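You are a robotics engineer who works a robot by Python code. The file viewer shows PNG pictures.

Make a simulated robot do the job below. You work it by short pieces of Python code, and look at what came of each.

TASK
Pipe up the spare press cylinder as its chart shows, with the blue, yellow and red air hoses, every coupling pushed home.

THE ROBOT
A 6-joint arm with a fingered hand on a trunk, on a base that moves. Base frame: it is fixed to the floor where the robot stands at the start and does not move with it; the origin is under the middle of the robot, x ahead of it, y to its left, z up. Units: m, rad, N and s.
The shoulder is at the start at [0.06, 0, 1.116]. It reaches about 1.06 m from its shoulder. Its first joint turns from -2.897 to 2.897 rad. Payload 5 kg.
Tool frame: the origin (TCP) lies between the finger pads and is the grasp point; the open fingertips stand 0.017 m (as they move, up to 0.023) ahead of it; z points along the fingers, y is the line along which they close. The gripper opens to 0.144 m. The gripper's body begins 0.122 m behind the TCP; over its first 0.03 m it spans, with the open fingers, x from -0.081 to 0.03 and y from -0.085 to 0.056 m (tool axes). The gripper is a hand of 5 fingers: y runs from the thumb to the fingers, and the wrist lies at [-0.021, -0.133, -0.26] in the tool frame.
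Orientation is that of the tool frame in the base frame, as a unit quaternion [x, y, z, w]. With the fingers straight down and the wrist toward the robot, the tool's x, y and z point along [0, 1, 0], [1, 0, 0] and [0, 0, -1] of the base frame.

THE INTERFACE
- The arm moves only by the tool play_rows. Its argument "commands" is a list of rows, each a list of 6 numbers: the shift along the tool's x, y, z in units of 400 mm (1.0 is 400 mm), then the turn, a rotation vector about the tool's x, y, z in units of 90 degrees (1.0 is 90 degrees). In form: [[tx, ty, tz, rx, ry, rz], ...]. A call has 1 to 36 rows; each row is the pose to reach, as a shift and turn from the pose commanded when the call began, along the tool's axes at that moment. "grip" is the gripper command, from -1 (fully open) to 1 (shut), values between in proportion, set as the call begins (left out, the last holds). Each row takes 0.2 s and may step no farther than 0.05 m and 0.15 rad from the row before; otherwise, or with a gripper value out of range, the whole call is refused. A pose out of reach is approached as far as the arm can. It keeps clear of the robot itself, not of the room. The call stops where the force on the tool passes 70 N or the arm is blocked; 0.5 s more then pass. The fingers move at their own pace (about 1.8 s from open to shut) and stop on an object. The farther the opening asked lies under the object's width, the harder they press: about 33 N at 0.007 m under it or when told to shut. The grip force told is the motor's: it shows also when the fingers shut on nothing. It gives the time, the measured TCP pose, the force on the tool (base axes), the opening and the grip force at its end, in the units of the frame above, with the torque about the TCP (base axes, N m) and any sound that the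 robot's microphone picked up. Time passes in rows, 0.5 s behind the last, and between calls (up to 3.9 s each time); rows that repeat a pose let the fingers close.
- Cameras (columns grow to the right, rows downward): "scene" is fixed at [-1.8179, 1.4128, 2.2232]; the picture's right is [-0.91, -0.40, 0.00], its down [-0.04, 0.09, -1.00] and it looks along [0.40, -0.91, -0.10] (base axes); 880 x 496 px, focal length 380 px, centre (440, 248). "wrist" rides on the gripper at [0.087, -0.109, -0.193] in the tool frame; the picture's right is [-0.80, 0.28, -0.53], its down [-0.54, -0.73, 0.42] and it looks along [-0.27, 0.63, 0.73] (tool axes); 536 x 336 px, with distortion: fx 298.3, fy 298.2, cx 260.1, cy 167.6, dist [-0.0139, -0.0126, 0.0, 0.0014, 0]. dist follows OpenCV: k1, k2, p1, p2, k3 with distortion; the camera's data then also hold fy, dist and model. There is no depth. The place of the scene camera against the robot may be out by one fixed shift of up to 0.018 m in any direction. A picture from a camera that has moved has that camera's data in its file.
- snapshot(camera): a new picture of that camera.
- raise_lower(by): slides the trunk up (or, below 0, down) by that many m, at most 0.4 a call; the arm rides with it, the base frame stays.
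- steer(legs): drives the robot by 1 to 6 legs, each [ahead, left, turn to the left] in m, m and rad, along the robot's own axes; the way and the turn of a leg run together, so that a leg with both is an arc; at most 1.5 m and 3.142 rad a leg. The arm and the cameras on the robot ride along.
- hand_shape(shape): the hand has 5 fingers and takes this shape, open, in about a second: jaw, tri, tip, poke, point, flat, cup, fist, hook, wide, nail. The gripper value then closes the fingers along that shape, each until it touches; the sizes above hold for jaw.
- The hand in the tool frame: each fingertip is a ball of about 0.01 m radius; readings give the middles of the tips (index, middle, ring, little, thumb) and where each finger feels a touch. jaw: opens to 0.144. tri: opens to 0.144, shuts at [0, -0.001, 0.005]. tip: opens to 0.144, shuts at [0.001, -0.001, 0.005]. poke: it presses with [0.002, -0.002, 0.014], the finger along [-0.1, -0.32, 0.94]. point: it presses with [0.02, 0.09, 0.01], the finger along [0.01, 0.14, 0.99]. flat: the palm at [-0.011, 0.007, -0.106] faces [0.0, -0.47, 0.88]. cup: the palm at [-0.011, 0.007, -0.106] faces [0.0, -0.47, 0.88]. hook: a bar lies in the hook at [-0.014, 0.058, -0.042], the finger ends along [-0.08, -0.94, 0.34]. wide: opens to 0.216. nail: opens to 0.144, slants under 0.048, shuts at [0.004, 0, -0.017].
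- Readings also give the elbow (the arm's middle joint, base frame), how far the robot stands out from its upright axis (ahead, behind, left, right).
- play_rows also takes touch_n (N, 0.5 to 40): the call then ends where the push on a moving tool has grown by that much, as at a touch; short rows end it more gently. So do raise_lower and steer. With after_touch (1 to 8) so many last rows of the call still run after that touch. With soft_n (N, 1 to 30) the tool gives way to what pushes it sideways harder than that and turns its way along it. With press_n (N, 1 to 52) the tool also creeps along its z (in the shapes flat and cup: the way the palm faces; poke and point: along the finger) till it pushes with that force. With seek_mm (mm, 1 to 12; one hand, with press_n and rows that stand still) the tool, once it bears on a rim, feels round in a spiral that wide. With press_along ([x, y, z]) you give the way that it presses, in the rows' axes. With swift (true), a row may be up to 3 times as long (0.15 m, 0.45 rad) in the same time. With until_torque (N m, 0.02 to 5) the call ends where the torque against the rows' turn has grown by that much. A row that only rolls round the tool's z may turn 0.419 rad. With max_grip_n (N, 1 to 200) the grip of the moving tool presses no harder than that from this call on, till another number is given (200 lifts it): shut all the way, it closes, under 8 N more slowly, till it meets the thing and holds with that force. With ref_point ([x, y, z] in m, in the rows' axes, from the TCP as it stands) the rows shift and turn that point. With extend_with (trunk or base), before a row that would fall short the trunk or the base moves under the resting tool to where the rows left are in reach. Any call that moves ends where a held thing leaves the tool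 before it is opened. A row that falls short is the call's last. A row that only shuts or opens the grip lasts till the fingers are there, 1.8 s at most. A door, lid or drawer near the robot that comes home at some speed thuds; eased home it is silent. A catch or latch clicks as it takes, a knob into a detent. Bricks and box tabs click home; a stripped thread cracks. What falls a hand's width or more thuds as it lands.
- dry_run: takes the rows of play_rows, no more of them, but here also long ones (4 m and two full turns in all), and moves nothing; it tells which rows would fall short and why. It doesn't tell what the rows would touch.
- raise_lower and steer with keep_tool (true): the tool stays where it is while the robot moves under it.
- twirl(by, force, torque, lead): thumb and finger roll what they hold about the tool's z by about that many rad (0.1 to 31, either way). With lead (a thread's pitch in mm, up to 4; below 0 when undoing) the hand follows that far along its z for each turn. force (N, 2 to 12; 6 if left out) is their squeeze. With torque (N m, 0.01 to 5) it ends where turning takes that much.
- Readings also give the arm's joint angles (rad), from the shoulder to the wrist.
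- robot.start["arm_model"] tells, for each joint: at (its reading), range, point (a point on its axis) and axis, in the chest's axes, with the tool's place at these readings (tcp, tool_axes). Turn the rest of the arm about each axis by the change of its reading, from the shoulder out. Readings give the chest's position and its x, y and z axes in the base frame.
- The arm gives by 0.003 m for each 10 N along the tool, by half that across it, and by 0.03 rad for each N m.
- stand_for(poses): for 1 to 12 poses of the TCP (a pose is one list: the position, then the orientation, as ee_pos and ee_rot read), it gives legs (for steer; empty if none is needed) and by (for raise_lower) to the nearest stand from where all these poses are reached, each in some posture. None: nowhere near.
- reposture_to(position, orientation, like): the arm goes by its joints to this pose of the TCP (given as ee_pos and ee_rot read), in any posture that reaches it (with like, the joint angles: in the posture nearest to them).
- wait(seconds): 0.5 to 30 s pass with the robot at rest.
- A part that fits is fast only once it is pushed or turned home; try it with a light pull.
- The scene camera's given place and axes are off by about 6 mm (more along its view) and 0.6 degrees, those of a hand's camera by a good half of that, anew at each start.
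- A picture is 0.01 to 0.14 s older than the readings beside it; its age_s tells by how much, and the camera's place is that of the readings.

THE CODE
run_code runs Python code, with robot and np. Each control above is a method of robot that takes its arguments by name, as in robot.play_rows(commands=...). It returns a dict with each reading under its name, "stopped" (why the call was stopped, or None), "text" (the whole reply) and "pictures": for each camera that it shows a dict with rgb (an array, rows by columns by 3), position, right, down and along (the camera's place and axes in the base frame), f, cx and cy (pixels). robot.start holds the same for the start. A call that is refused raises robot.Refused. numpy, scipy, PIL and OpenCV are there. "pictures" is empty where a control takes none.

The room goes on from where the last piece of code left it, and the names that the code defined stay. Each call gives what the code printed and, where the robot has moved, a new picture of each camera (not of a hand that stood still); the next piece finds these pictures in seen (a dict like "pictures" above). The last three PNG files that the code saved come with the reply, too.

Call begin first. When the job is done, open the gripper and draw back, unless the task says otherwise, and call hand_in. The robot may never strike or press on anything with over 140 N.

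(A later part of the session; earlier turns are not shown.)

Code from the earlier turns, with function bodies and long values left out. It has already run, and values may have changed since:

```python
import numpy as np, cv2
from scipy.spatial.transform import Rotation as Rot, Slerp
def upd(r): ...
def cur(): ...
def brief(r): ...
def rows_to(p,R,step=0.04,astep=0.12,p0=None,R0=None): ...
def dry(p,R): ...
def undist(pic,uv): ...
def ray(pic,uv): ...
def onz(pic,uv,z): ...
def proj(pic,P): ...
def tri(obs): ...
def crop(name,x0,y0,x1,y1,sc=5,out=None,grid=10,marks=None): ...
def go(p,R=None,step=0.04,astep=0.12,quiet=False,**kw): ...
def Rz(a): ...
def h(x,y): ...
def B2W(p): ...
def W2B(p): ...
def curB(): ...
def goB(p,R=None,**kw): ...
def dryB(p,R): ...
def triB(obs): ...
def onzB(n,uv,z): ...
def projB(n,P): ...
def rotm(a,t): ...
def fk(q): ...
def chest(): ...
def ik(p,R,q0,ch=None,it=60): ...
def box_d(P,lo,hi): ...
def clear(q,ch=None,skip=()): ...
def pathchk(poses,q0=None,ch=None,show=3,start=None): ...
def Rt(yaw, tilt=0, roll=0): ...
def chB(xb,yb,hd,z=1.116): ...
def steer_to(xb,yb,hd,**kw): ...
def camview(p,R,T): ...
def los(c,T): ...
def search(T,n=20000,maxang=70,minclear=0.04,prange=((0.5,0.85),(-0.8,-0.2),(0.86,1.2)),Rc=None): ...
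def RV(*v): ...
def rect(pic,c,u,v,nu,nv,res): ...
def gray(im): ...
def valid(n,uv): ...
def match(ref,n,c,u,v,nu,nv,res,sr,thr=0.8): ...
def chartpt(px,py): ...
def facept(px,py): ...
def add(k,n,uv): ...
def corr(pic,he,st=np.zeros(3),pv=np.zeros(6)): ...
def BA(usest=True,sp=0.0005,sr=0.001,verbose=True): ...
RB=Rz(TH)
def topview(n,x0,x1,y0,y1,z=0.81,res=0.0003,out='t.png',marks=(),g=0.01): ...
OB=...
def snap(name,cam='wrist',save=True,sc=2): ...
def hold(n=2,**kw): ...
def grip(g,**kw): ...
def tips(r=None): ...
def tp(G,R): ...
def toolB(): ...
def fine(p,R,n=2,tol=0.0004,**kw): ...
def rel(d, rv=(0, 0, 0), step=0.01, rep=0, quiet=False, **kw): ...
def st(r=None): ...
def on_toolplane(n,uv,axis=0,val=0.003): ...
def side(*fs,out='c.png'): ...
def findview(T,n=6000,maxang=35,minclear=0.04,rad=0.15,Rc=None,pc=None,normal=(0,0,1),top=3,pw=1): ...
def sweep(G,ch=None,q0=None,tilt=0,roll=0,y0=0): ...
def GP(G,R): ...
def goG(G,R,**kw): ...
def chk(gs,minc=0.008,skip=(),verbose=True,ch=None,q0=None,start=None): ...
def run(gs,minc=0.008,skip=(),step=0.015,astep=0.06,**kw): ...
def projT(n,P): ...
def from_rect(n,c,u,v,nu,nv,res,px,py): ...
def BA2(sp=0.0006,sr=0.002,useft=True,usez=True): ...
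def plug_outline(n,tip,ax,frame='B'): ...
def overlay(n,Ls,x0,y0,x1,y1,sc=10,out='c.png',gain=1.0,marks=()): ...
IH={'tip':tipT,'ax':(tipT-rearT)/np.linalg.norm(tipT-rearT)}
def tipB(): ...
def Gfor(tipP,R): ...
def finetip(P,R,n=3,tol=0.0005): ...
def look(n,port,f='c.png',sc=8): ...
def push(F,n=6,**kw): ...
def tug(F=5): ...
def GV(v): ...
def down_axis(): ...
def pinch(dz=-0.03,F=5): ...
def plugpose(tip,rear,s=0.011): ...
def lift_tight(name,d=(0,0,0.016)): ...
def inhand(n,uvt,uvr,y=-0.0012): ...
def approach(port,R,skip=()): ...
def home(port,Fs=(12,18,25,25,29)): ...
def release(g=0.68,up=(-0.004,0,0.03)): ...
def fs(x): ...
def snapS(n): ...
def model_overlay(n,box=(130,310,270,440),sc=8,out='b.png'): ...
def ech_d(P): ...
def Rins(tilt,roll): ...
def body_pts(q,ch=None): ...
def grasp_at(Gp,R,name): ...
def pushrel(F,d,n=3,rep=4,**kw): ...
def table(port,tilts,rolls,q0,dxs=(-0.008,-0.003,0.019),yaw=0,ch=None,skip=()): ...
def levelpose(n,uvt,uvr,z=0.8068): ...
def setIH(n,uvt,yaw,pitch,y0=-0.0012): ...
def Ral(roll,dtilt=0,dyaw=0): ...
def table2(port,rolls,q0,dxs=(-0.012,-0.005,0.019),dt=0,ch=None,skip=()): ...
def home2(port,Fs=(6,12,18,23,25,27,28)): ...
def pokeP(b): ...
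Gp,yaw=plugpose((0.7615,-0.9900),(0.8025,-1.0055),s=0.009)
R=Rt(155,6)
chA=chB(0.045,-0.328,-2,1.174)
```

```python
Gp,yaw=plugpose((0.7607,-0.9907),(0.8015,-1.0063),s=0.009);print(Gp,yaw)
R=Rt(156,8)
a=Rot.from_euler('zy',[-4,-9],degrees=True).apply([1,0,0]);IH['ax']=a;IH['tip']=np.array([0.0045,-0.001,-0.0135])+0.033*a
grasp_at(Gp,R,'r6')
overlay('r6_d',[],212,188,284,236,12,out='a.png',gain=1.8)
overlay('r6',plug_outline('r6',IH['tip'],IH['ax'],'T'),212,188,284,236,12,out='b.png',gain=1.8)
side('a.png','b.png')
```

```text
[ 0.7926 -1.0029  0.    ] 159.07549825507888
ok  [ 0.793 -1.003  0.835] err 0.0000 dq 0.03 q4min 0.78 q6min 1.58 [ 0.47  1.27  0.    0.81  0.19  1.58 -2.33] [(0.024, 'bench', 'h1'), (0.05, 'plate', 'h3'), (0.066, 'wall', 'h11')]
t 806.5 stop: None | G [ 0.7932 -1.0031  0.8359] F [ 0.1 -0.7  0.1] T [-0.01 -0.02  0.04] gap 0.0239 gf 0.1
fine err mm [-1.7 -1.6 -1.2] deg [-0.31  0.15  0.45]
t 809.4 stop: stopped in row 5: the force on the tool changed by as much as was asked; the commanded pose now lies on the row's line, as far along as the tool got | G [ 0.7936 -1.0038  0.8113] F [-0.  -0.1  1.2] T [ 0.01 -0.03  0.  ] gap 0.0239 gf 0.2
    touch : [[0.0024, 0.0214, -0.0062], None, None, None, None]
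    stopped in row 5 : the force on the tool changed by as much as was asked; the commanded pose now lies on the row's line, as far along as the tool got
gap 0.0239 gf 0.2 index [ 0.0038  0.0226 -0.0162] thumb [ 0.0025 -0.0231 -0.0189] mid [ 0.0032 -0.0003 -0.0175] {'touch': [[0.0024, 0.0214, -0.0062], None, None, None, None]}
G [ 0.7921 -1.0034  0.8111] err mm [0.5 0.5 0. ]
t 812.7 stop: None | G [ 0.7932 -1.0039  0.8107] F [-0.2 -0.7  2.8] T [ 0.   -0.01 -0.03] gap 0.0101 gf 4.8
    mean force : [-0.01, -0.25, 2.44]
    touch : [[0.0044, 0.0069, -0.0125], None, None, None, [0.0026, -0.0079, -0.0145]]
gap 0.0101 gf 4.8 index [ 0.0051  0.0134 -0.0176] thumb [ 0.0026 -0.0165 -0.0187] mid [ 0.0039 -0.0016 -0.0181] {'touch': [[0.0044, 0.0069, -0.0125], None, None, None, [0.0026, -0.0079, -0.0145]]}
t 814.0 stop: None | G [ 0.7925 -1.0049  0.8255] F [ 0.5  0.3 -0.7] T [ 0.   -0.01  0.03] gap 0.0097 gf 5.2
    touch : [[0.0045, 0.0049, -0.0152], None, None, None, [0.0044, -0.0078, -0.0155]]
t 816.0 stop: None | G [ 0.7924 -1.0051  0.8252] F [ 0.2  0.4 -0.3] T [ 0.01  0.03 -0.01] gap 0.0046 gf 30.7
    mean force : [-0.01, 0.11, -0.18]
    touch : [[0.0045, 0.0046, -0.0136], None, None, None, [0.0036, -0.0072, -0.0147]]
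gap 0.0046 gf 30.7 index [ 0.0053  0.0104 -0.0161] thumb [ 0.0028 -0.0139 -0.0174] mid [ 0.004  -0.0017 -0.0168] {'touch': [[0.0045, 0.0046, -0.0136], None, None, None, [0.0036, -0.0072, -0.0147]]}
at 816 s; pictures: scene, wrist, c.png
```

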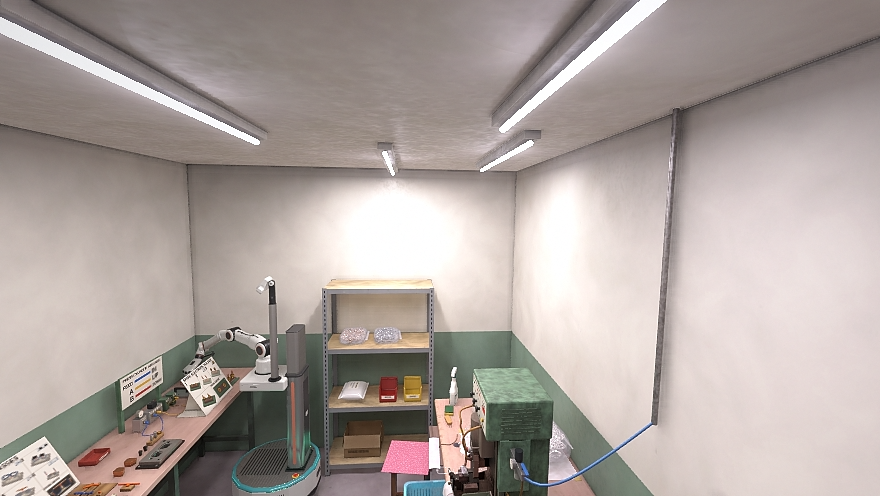

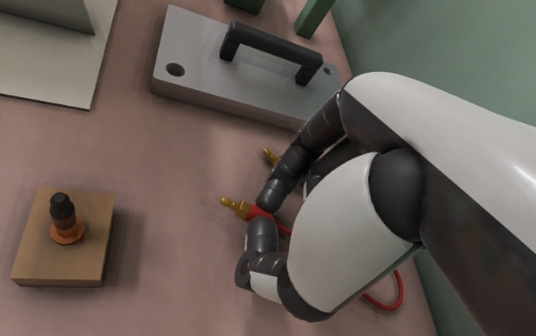

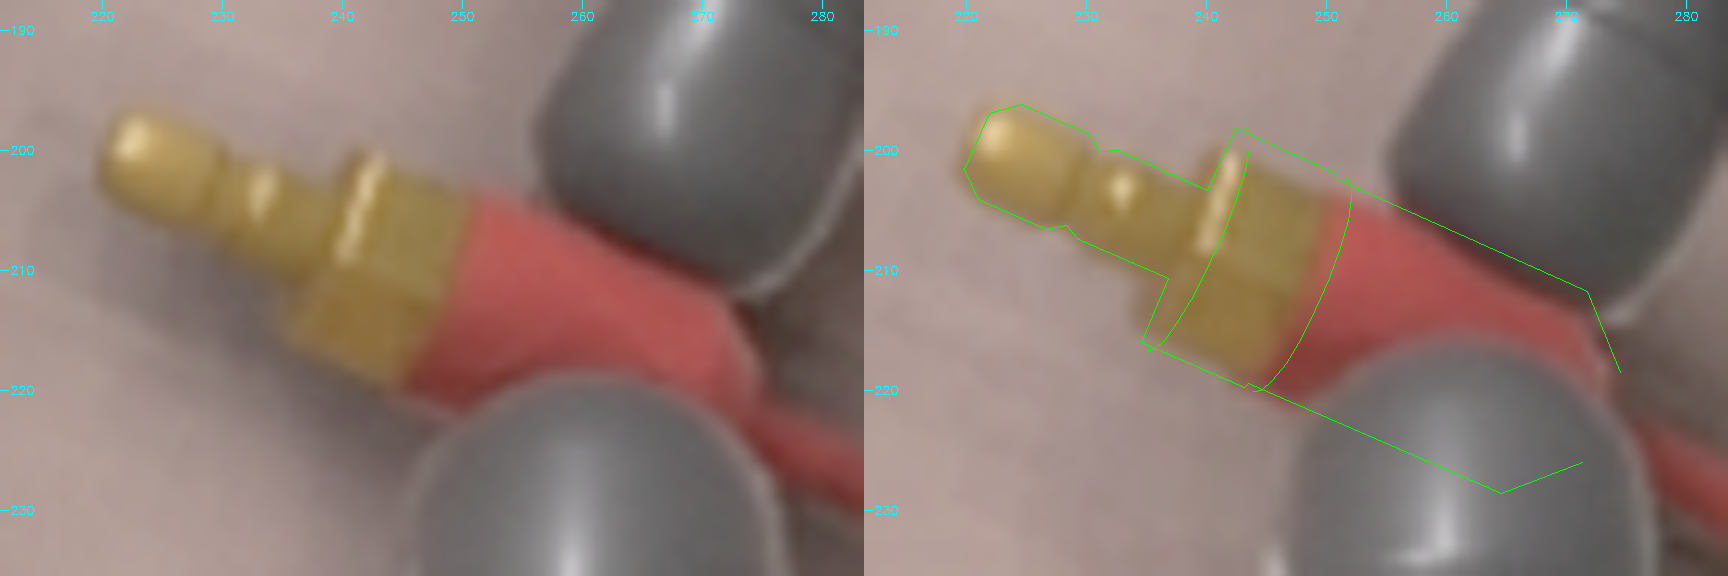

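```python
t,a=levelpose('r6_d',(220.3,199.5),(274,223.7))
path=[(np.array([0.795,-1.0,0.95]),Rt(145,8)),(np.array([0.79,-0.99,1.08]),Rt(130,8)),(np.array([0.775,-0.985,1.20]),Rt(115,8))]
r=run(path,step=0.012,touch_n=4)
snap('r7');snapS('r7s');crop('r7s',150,310,290,440,7,out='a.png')
```

```text
tip [ 0.0373 -0.0037 -0.0083] rear [-0.0064 -0.0006 -0.0144] len 0.0442 pitch 7.9 yaw -4.1
ok  [ 0.795 -1.     0.95 ] err 0.0000 dq 0.05 q4min 0.83 q6min 1.50 [ 0.48  0.99  0.    1.04  0.26  1.5  -2.14] [(0.03, 'bench', 'h1'), (0.055, 'plate', 'h3'), (0.071, 'pblock', 'h6')]
ok  [ 0.79 -0.99  1.08] err 0.0000 dq 0.04 q4min 1.08 q6min 1.41 [ 0.48  0.69  0.    1.23  0.3   1.41 -1.84] [(0.078, 'wall', 'h10'), (0.109, 'ppin', 'h6'), (0.139, 'echart', 'h16')]
ok  [ 0.775 -0.985  1.2  ] err 0.0000 dq 0.04 q4min 1.24 q6min 1.38 [ 0.48  0.46  0.    1.3   0.26  1.38 -1.5 ] [(0.092, 'wall', 'h10'), (0.153, 'echart', 'h6'), (0.166, 'rwall', 'wrist')]
t 821.5 stop: None | G [ 0.796  -0.9993  0.9491] F [-0.1  1.1 -0.4] T [-0.05  0.01 -0.01] gap 0.0044 gf 30.2
    touch : [[0.0055, 0.0054, -0.0141], None, None, None, [0.0047, -0.007, -0.0145]]
t 827.3 stop: None | G [ 0.79   -0.9893  1.0811] F [-0.5 -0.4  0.6] T [0.   0.01 0.01] gap 0.0043 gf 30.0
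    touch : [[0.006, 0.0041, -0.014], None, None, None, [0.0046, -0.0081, -0.0152]]
t 832.6 stop: None | G [ 0.7746 -0.9854  1.1998] F [ 0.6 -0.4 -0.3] T [0.   0.01 0.01] gap 0.0045 gf 30.6
    touch : [[0.0075, 0.0052, -0.0138], None, None, None, [0.0056, -0.0069, -0.0154]]
at 833 s; pictures: scene, wrist, r7.png, a.png
```

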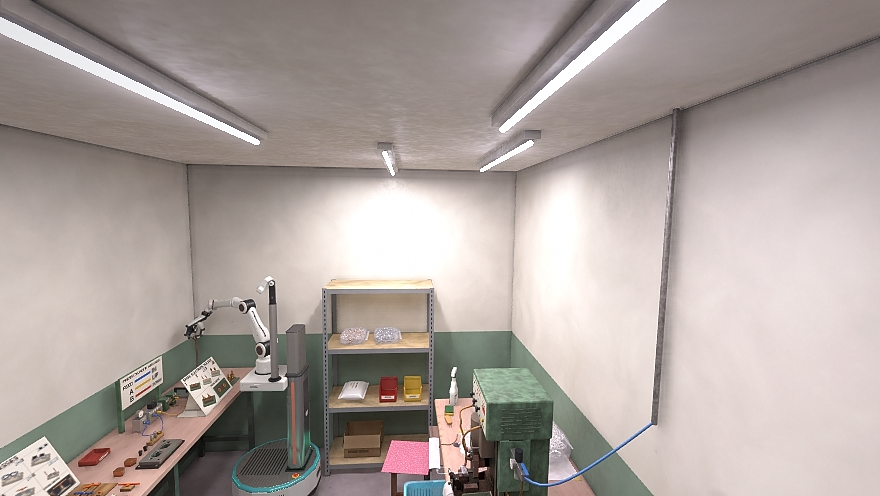

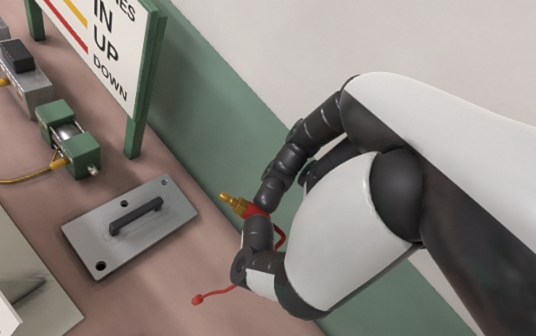

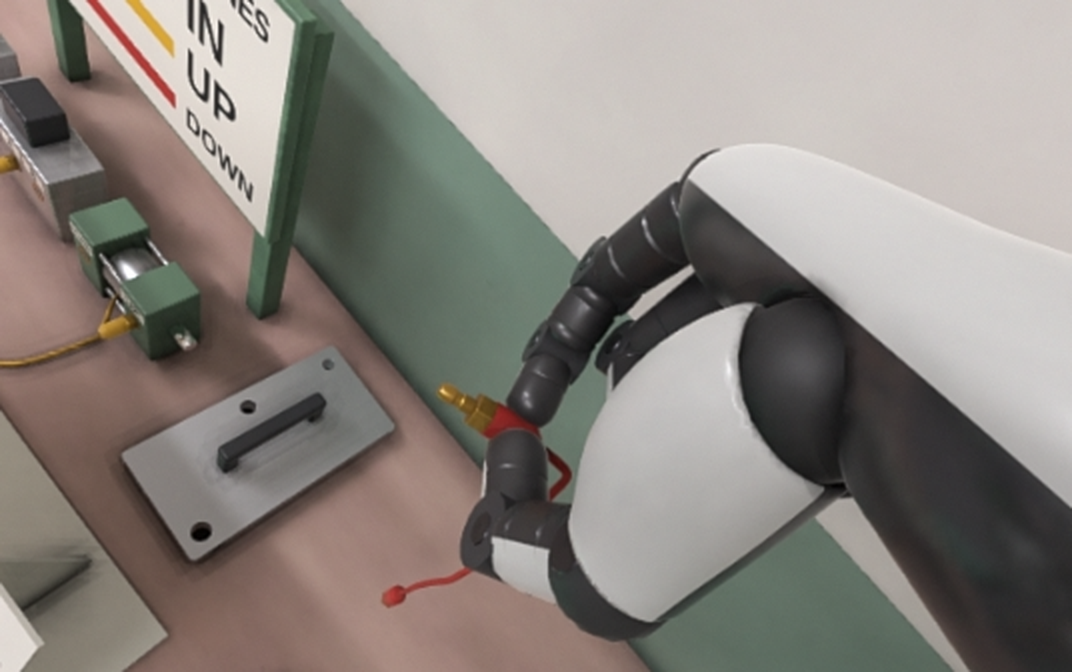

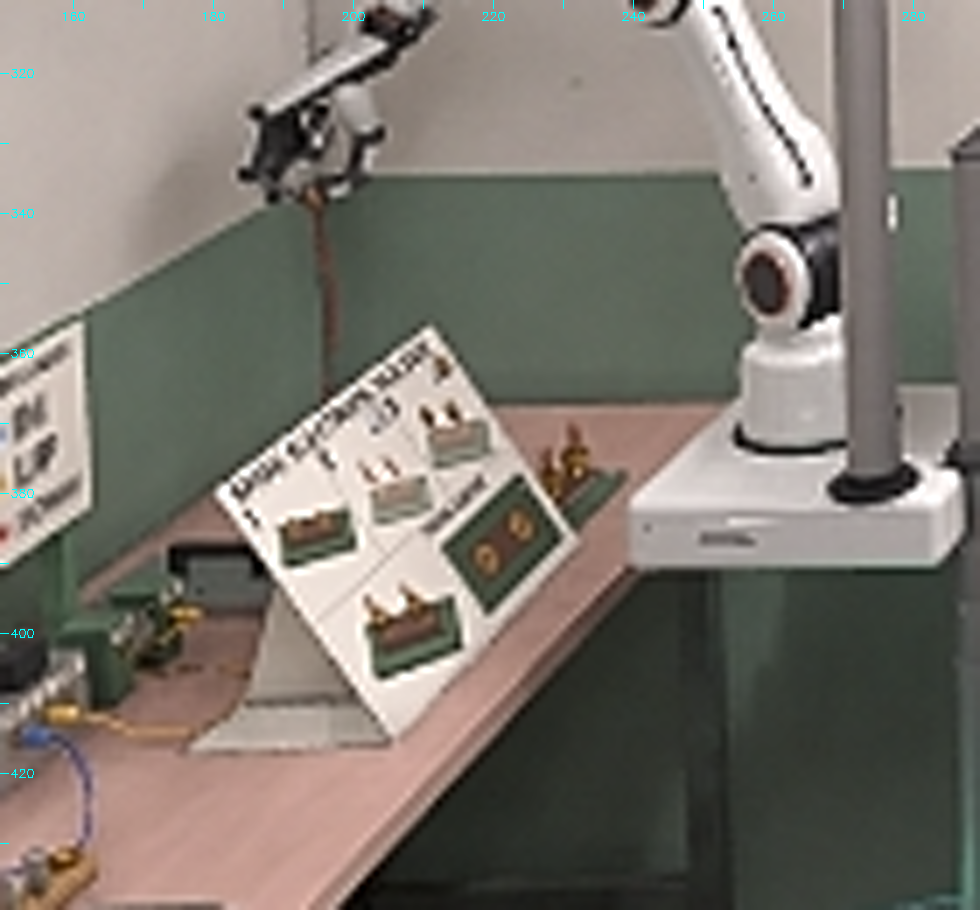

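```python
path=[(np.array([0.76,-0.96,1.28]),Rt(75,8)),(np.array([0.745,-0.90,1.28]),Rt(20,8))]
r=run(path,step=0.012,astep=0.06)
r=steer_to(0.07,-0.58,-2)
snapS('r8s');crop('r8s',130,300,290,450,6,out='a.png')
r=steer_to(0.045,-0.328,-2)
st(r);snap('r8')
```

```text
ok  [ 0.76 -0.96  1.28] err 0.0000 dq 0.09 q4min 1.32 q6min 0.99 [ 0.35  0.13  0.    1.54 -0.01  0.99 -0.45] [(0.117, 'wall', 'h3'), (0.192, 'echart', 'h5'), (0.197, 'rwall', 'wrist')]
ok  [ 0.745 -0.9    1.28 ] err 0.0000 dq 0.10 q4min 1.56 q6min 0.93 [-0.03  0.1   0.    1.57 -1.    1.38  1.03] [(0.127, 'wall', 'h3'), (0.214, 'pchart', 'h6'), (0.231, 'postR', 'h6')]
t 836.8 stop: None | G [ 0.7602 -0.9573  1.2785] F [ 0.2  1.2 -0.7] T [-0.03  0.01 -0.05] gap 0.0045 gf 29.9
    touch : [[0.0067, 0.0047, -0.0137], None, None, None, [0.0062, -0.0069, -0.0148]]
t 841.2 stop: None | G [ 0.7447 -0.9038  1.2807] F [0.5 0.2 0. ] T [-0.01 -0.02 -0.03] gap 0.0045 gf 29.6
    touch : [[0.0057, 0.0056, -0.0142], None, None, None, [0.0054, -0.0069, -0.0146]]
t 843.2 stop None pos [0.9573, -0.2669, 1.2631] rot [0.91, 0.408, 0.064, -0.029] F [-0.9, 0.3, -0.3] T [0.01, -0.03, 0.0] gap 0.0044 gf 30.2 q [-0.031, 0.103, 0.0, 1.569, -1.0, 1.379, 1.03]
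    touch : [[0.006, 0.0048, -0.0137], None, None, None, [0.0051, -0.0071, -0.0143]]
base [ 0.0672 -0.5784  0.    ] -2.2877161010606244 [0.692, 0.319, 0.319, 0.319] [0.3338, -0.4764, 1.1732]
t 845.5 stop None pos [0.8209, -0.0614, 1.2635] rot [0.91, 0.408, 0.064, -0.029] F [0.7, -1.2, -0.5] T [0.04, 0.02, 0.01] gap 0.0044 gf 30.2 q [-0.03, 0.103, 0.0, 1.569, -1.0, 1.379, 1.03]
    touch : [[0.006, 0.0045, -0.0141], None, None, None, [0.0047, -0.0073, -0.0152]]
base [ 0.0465 -0.3307  0.    ] -2.001237203495215 [0.692, 0.319, 0.319, 0.319] [0.1979, -0.2709, 1.1719]
t 845.5 stop: None | G [ 0.6943 -0.4419  1.281 ] F [ 0.  -1.4 -0.5] T [ 0.04 -0.    0.01] gap 0.0044 gf 30.2
    touch : [[0.006, 0.0045, -0.0141], None, None, None, [0.0047, -0.0073, -0.0152]]
at 846 s; pictures: scene, wrist, a.png, r8.png
```

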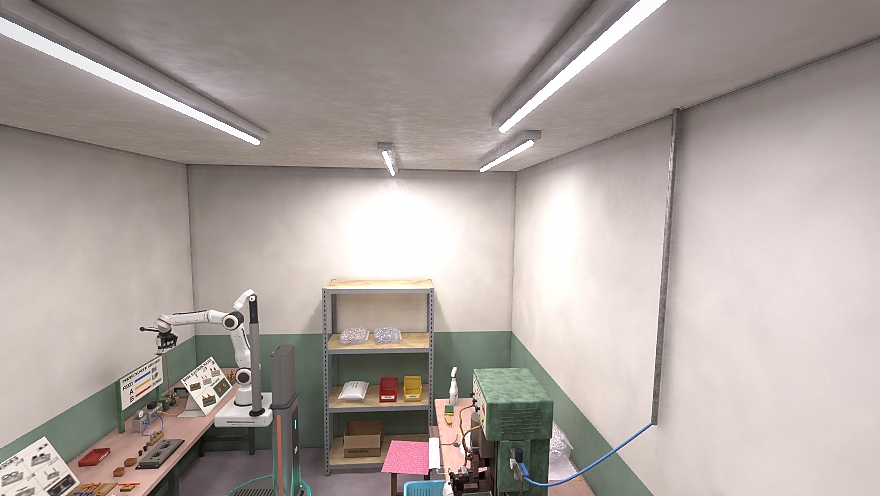

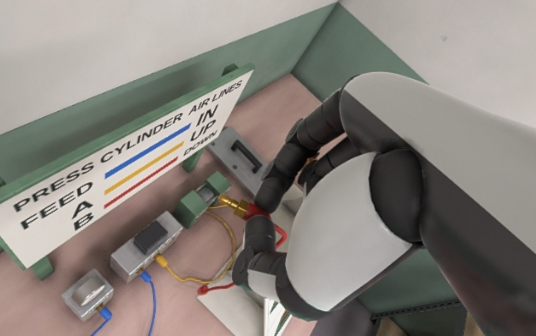

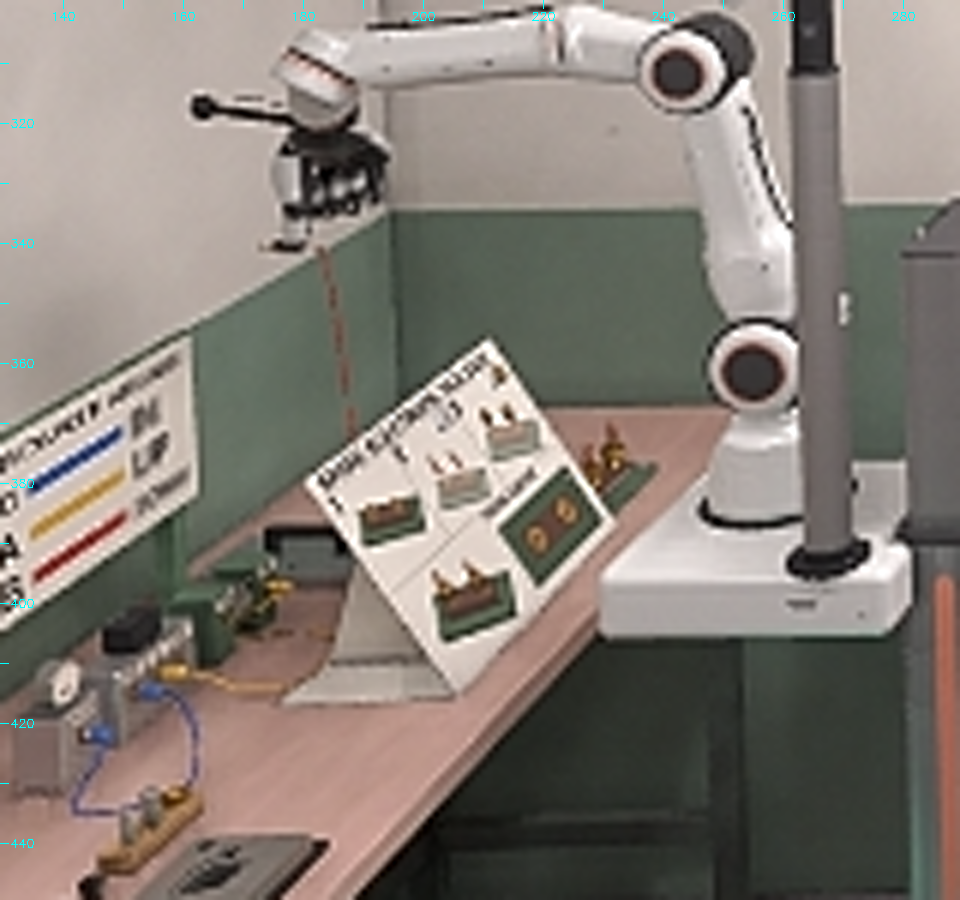

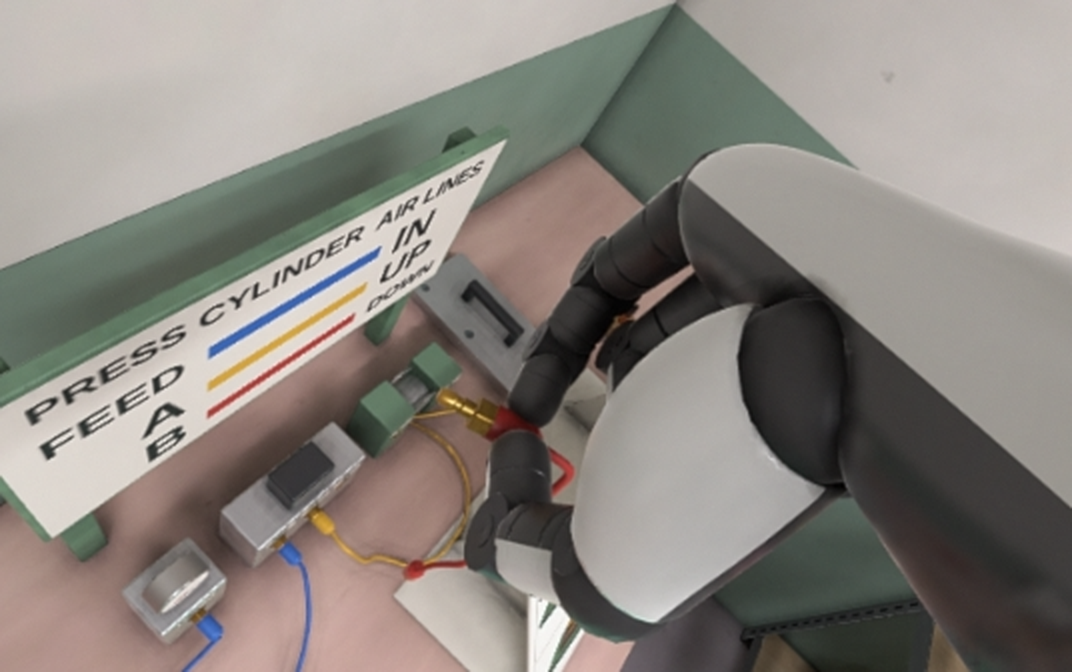

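```python
R=Rt(15,8)
r=run([(np.array([0.66,-0.385,1.24]),R),(np.array([0.635,-0.37,1.17]),R)],step=0.008,touch_n=5)
r=hold(10)
snap('r9',save=False); snapS('r9s'); crop('r9s',140,390,200,450,12,out='b.png'); crop('r9',130,200,290,336,5,out='a.png')
```

```text
ok  [ 0.66  -0.385  1.24 ] err 0.0000 dq 0.05 q4min 1.60 q6min 1.39 [-0.17  0.05  0.    1.72 -1.08  1.44  1.27] [(0.185, 'pchart', 'h2'), (0.19, 'echart', 'h2'), (0.213, 'postL', 'h0')]
ok  [ 0.635 -0.37   1.17 ] err 0.0000 dq 0.04 q4min 1.77 q6min 1.30 [-0.21  0.03  0.    1.92 -1.08  1.3   1.47] [(0.133, 'echart', 'h2'), (0.195, 'pchart', 'h2'), (0.213, 'postL', 'h2')]
t 853.3 stop: None | G [ 0.6593 -0.3846  1.2402] F [ 0.6  0.  -0.8] T [0. 0. 0.] gap 0.0044 gf 30.1
    touch : [[0.0061, 0.005, -0.0129], None, None, None, [0.005, -0.0071, -0.0152]]
t 856.8 stop: None | G [ 0.6347 -0.3708  1.1701] F [-0.1 -0.4 -0.5] T [-0.    0.01  0.01] gap 0.0044 gf 30.0
    touch : [[0.0059, 0.0052, -0.0139], None, None, None, [0.0045, -0.007, -0.0145]]
at 859 s; pictures: scene, wrist, b.png, a.png
```

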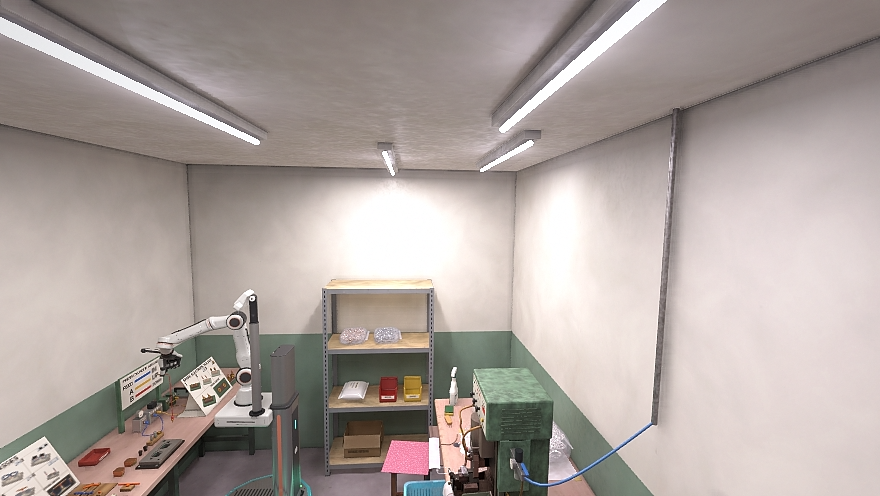

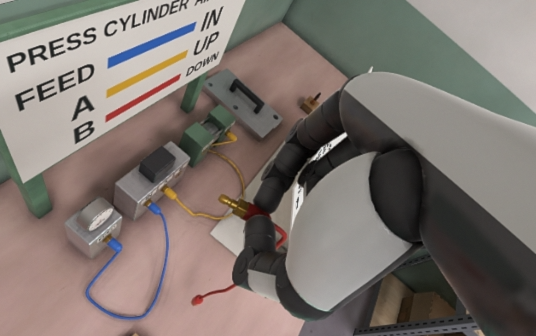

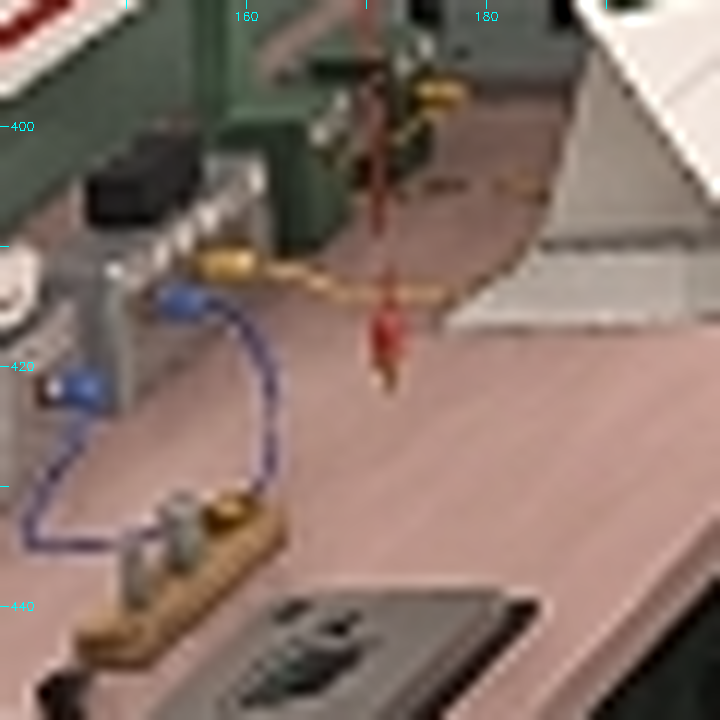

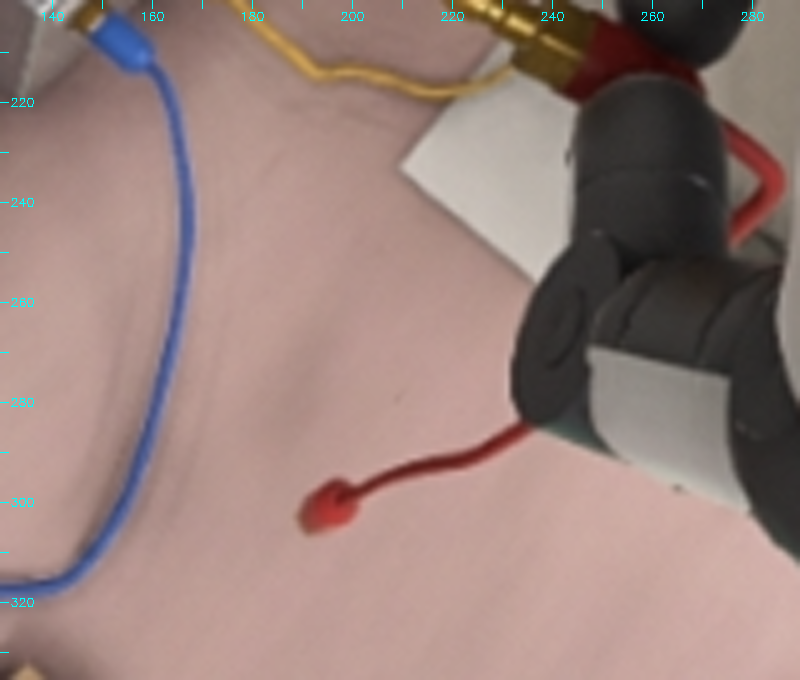

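```python
P,e=triB([('r9',(191,304)),('r9s',(172,422.3))]);print(P,e)
z0=1.1701-(P[2]-0.80)
r=run([(np.array([0.655,-0.385,z0+0.004]),R),(np.array([0.635,-0.388,z0-0.006]),R),(np.array([0.59,-0.395,z0-0.035]),R),(np.array([0.555,-0.40,z0-0.07]),R)],step=0.006,touch_n=5)
snap('r10'); snapS('r10s'); crop('r10s',120,340,240,460,8,out='b.png')
```

```text
[ 0.6028 -0.3726  0.8333] [array([-0.2,  0. ]), array([ 0.1, -0. ])]
ok  [ 0.655 -0.385  1.141] err 0.0000 dq 0.05 q4min 1.91 q6min 1.21 [-0.17  0.11  0.    1.91 -1.08  1.21  1.52] [(0.109, 'echart', 'h2'), (0.177, 'pchart', 'h3'), (0.204, 'postL', 'h2')]
ok  [ 0.635 -0.388  1.131] err 0.0000 dq 0.04 q4min 1.95 q6min 1.18 [-0.17  0.06  0.    1.99 -1.08  1.18  1.56] [(0.093, 'echart', 'h2'), (0.187, 'pchart', 'h3'), (0.214, 'postL', 'h3')]
ok  [ 0.59  -0.395  1.102] err 0.0000 dq 0.06 q4min 2.05 q6min 1.10 [-0.16 -0.02  0.    2.17 -1.1   1.1   1.65] [(0.063, 'echart', 'h3'), (0.212, 'pchart', 'h3'), (0.224, 'gauge', 'h0')]
ok  [ 0.555 -0.4    1.067] err 0.0000 dq 0.05 q4min 2.21 q6min 1.02 [-0.16 -0.07  0.    2.31 -1.13  1.02  1.77] [(0.05, 'echart', 'h3'), (0.234, 'gauge', 'h0'), (0.241, 'bush', 'h1')]
t 865.1 stop: None | G [ 0.6557 -0.3842  1.1405] F [-0.2  0.  -1. ] T [-0.02 -0.06  0.  ] gap 0.0044 gf 30.0
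    touch : [[0.0058, 0.0051, -0.0123], None, None, None, [0.0055, -0.0064, -0.0144]]
t 866.6 stop: None | G [ 0.6346 -0.3887  1.13  ] F [ 1.1 -0.7  0.7] T [ 0.02 -0.    0.01] gap 0.0044 gf 29.8
    touch : [[0.0064, 0.0049, -0.0125], None, None, None, [0.0056, -0.0076, -0.0134]]
t 869.3 stop: None | G [ 0.5888 -0.3953  1.1035] F [ 0.2  0.2 -0.9] T [-0.01 -0.03  0.  ] gap 0.0044 gf 29.8
    touch : [[0.0059, 0.0056, -0.0124], None, None, None, [0.0049, -0.0075, -0.0138]]
t 871.9 stop: None | G [ 0.5548 -0.3996  1.0664] F [-0.6 -0.3 -0.4] T [-0.02 -0.01  0.01] gap 0.0044 gf 30.1
    touch : [[0.0061, 0.0051, -0.0133], None, None, None, [0.0054, -0.007, -0.0132]]
at 872 s; pictures: scene, wrist, r10.png, b.png
```

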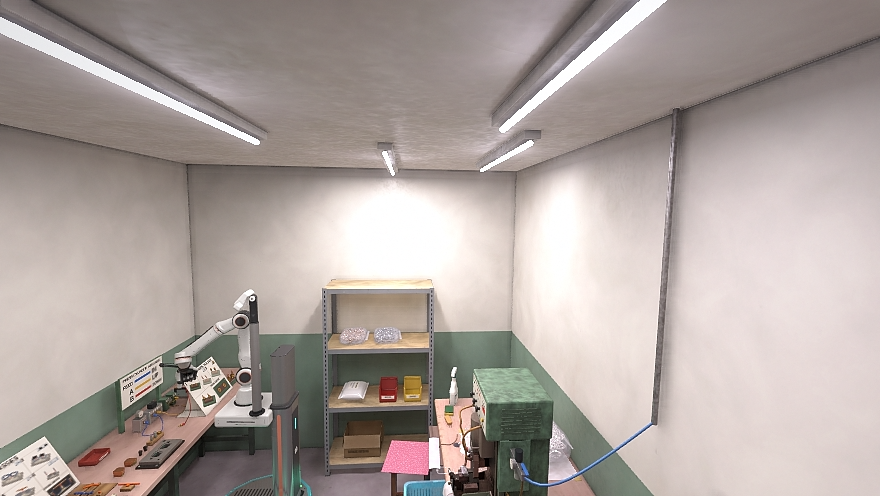

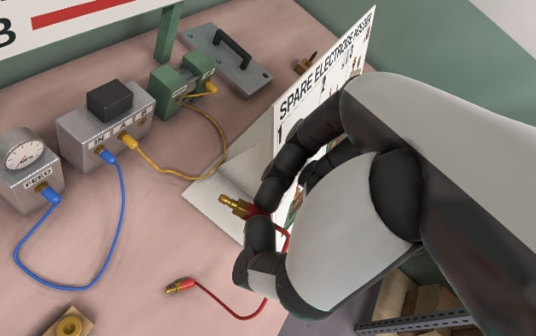

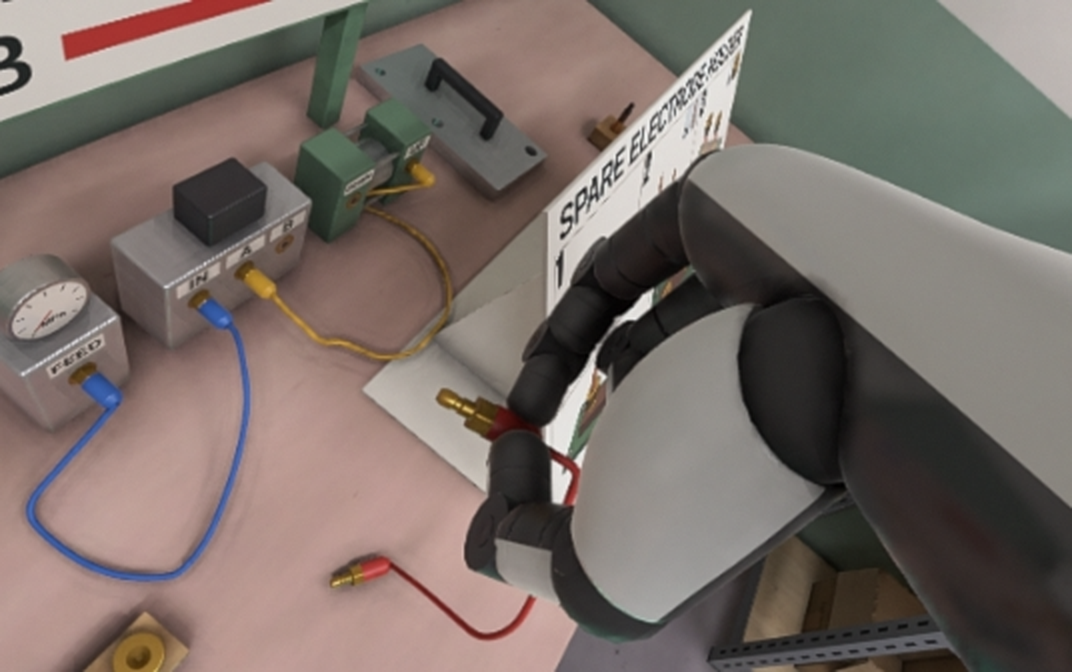

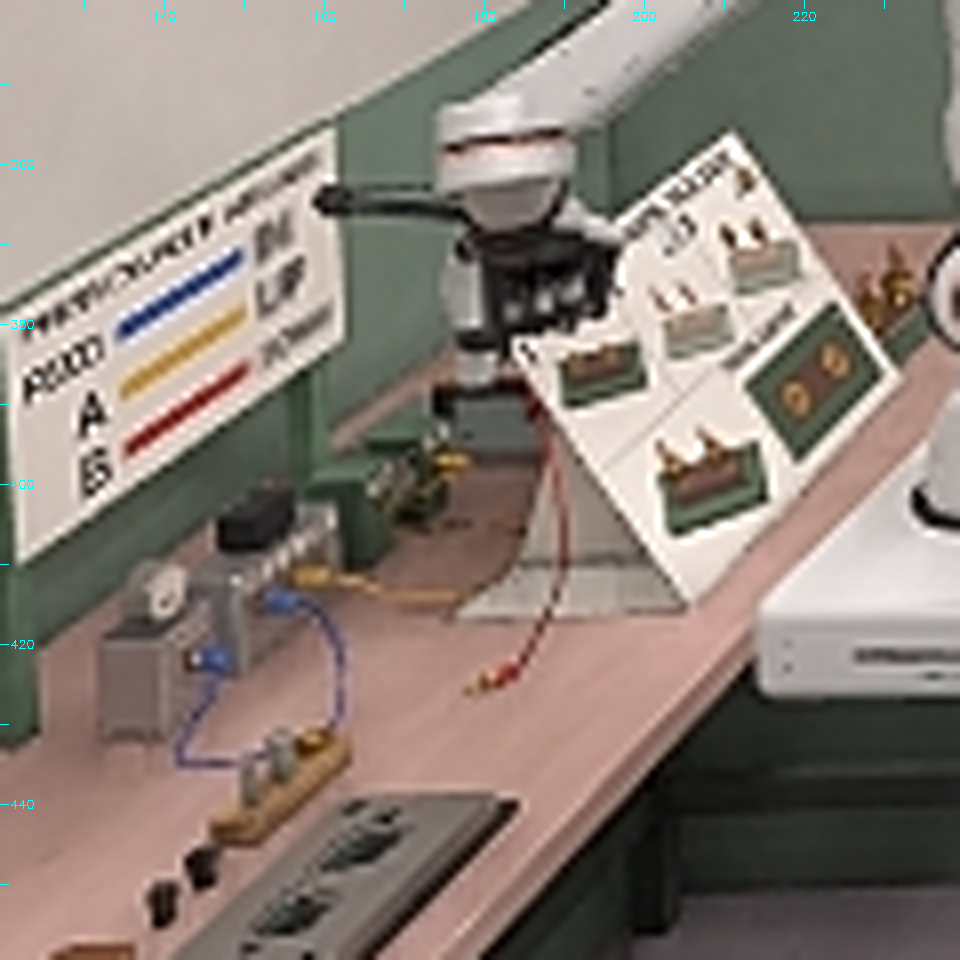

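```python
t=onzB('r10',(166,291.5),0.8068);r_=onzB('r10',(194.5,281.5),0.8068);print(t,r_,np.linalg.norm(t-r_),plugpose(t[:2],r_[:2],0.009))
Gp,yaw=plugpose(t[:2],r_[:2],0.009)
for cz in (1.172,0.98):
    print('chest',cz);ch=chB(0.0465,-0.3307,-2,cz);q=np.array([-0.2,0.6,0,2.2,-1.4,0.8,2.5])
    for yw in range(10,100,5):
        R_=Rt(yw,8);q,e=ik(B2W(tp(Gp+[0,0,0.812],R_)),RB*R_,q,ch)
        if yw%10==0:print(yw,q.round(2),'%.4f'%e,clear(q,ch,('bench',))[:2])
```

```text
[ 0.5692 -0.3762  0.8068] [ 0.5472 -0.4106  0.8068] 0.04081711524010376 (array([ 0.5515, -0.4037,  0.    ]), np.float64(57.39199196877258))
chest 1.172
10 [-0.17  0.61  0.    2.3  -1.68  0.75  2.79] 0.0000 [(0.042, 'echart', 'h10'), (0.071, 'wood', 'h6')]
20 [-0.13  0.59  0.    2.36 -1.93  0.69  2.88] 0.0000 [(0.031, 'echart', 'h10'), (0.079, 'wood', 'h6')]
30 [-0.08  0.57  0.    2.41 -2.21  0.66  2.97] 0.0000 [(0.022, 'echart', 'h10'), (0.088, 'wood', 'h6')]
40 [-0.01  0.56  0.    2.44 -2.51  0.65  3.  ] 0.0141 [(0.018, 'echart', 'h10'), (0.1, 'wood', 'h6')]
50 [ 0.07  0.56  0.    2.46 -2.82  0.64  3.  ] 0.0346 [(0.013, 'echart', 'h11'), (0.109, 'wood', 'h1')]
60 [ 0.15  0.55  0.    2.47 -2.86  0.62  3.  ] 0.0523 [(-0.004, 'echart', 'h11'), (0.132, 'pA', 'h3')]
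70 [ 0.22  0.54  0.    2.49 -2.86  0.59  3.  ] 0.1244 [(-0.015, 'echart', 'h10'), (0.148, 'pA', 'h4')]
80 [ 0.29  0.53  0.    2.5  -2.86  0.57  3.  ] 0.1985 [(-0.012, 'echart', 'h9'), (0.168, 'pA', 'h4')]
90 [ 0.35  0.52  0.    2.52 -2.86  0.55  3.  ] 0.2706 [(-0.011, 'echart', 'h8'), (0.191, 'pA', 'h4')]
chest 0.98
10 [-0.17  0.08  0.    2.34 -1.21  0.96  2.03] 0.0000 [(0.042, 'echart', 'h10'), (0.071, 'wood', 'h6')]
20 [-0.13  0.02  0.    2.4  -1.25  0.81  1.97] 0.0000 [(0.031, 'echart', 'h10'), (0.079, 'wood', 'h6')]
30 [-0.08 -0.02  0.    2.45 -1.29  0.65  1.91] 0.0000 [(0.022, 'echart', 'h10'), (0.088, 'wood', 'h6')]
40 [-0.01 -0.06  0.    2.49 -1.32  0.48  1.83] 0.0000 [(0.018, 'echart', 'h10'), (0.097, 'wood', 'h6')]
50 [ 0.07 -0.08  0.    2.51 -1.31  0.3   1.71] 0.0000 [(0.015, 'echart', 'h11'), (0.103, 'wood', 'h1')]
60 [ 0.15 -0.08  0.    2.52 -1.09  0.13  1.38] 0.0000 [(0.006, 'echart', 'h11'), (0.106, 'wood', 'h1')]
70 [ 0.23 -0.07  0.    2.5   0.85  0.09 -0.74] 0.0000 [(0.001, 'echart', 'h11'), (0.105, 'wood', 'h0')]
80 [ 0.3  -0.04  0.    2.47  1.15  0.26 -1.31] 0.0000 [(0.002, 'echart', 'h11'), (0.098, 'wood', 'h2')]
90 [ 0.36  0.    0.    2.42  1.09  0.42 -1.53] 0.0000 [(0.003, 'echart', 'h13'), (0.088, 'bush', 'h3')]
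at 872 s; pictures: none, as the robot has not moved
```

```python
R=Rt(0,8)
r=run([(np.array([0.585,-0.385,1.13]),Rt(10,8)),(np.array([0.61,-0.385,1.16]),R),(np.array([0.67,-0.395,1.155]),R)],step=0.008,touch_n=5)
r=hold(8)
r=run([(np.array([0.67,-0.395,z0+0.002]),R),(np.array([0.655,-0.385,z0-0.01]),R),(np.array([0.62,-0.365,z0-0.04]),R),(np.array([0.59,-0.355,z0-0.07]),R)],step=0.006,touch_n=5)
snap('r11'); snapS('r11s'); crop('r11s',120,340,240,460,8,out='b.png')
```

```text
ok  [ 0.585 -0.385  1.13 ] err 0.0000 dq 0.06 q4min 2.10 q6min 1.08 [-0.21 -0.04  0.    2.1  -1.1   1.26  1.63] [(0.057, 'echart', 'h3'), (0.243, 'gauge', 'h2'), (0.252, 'bush', 'h1')]
ok  [ 0.61  -0.385  1.16 ] err 0.0000 dq 0.07 q4min 1.91 q6min 1.33 [-0.21  0.06  0.    1.91 -1.13  1.48  1.63] [(0.097, 'echart', 'h2'), (0.239, 'pchart', 'h3'), (0.251, 'postL', 'h1')]
ok  [ 0.67  -0.395  1.155] err 0.0000 dq 0.05 q4min 1.73 q6min 1.47 [-0.17  0.22  0.    1.73 -1.13  1.47  1.58] [(0.109, 'echart', 'h2'), (0.179, 'pchart', 'h3'), (0.191, 'postL', 'h6')]
t 875.3 stop: None | G [ 0.5869 -0.3854  1.13  ] F [-0.2 -0.2  0.2] T [ 0.01 -0.    0.  ] gap 0.0045 gf 30.0
    touch : [[0.005, 0.0045, -0.0136], None, None, None, [0.0048, -0.0063, -0.0137]]
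t 878.1 stop: None | G [ 0.6106 -0.3852  1.1609] F [-0.8  0.3 -0.4] T [-0.01 -0.   -0.01] gap 0.0045 gf 29.9
    touch : [[0.0062, 0.0047, -0.0119], None, None, None, [0.0055, -0.0071, -0.0144]]
t 881.0 stop: None | G [ 0.6699 -0.395   1.1549] F [-0.2  0.  -0.1] T [ 0.04 -0.01  0.01] gap 0.0045 gf 30.1
    touch : [[0.0054, 0.0047, -0.0128], None, None, None, [0.0041, -0.0069, -0.014]]
ok  [ 0.67  -0.395  1.139] err 0.0000 dq 0.02 q4min 1.75 q6min 1.44 [-0.17  0.23  0.    1.76 -1.12  1.44  1.62] [(0.102, 'echart', 'h2'), (0.178, 'pchart', 'h3'), (0.19, 'postL', 'h7')]
ok  [ 0.655 -0.385  1.127] err 0.0000 dq 0.03 q4min 1.79 q6min 1.42 [-0.2   0.21  0.    1.82 -1.12  1.42  1.67] [(0.094, 'echart', 'h2'), (0.186, 'pchart', 'h3'), (0.195, 'postL', 'h16')]
ok  [ 0.62  -0.365  1.097] err 0.0000 dq 0.05 q4min 1.87 q6min 1.37 [-0.25  0.16  0.    1.96 -1.12  1.37  1.79] [(0.078, 'echart', 'h3'), (0.194, 'pchart', 'h16'), (0.202, 'postL', 'h16')]
ok  [ 0.59  -0.355  1.067] err 0.0000 dq 0.06 q4min 2.02 q6min 1.32 [-0.29  0.14  0.    2.07 -1.12  1.32  1.91] [(0.074, 'echart', 'h3'), (0.21, 'gauge', 'h1'), (0.212, 'pchart', 'h16')]
t 883.8 stop: None | G [ 0.6697 -0.395   1.1378] F [-0.  -0.1  0.4] T [ 0.    0.01 -0.02] gap 0.0045 gf 30.3
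    touch : [[0.005, 0.0052, -0.0123], None, None, None, [0.005, -0.0067, -0.0146]]
t 885.2 stop: None | G [ 0.6543 -0.3831  1.1274] F [0.1 0.6 0.1] T [ 0.02 -0.03  0.04] gap 0.0045 gf 30.3
    touch : [[0.0045, 0.0048, -0.013], None, None, None, [0.005, -0.0069, -0.0146]]
t 887.6 stop: None | G [ 0.6205 -0.3669  1.0965] F [-0.2 -0.4 -0.3] T [-0.04 -0.    0.03] gap 0.0045 gf 30.3
    touch : [[0.0053, 0.0045, -0.0132], None, None, None, [0.0041, -0.0064, -0.0138]]
t 889.9 stop: None | G [ 0.59   -0.3556  1.0657] F [-0.3  0.6  0. ] T [-0.01 -0.05  0.  ] gap 0.0045 gf 29.9
    touch : [[0.0052, 0.0045, -0.0133], None, None, None, [0.0048, -0.0078, -0.0141]]
at 890 s; pictures: scene, wrist, r11.png, b.png
```

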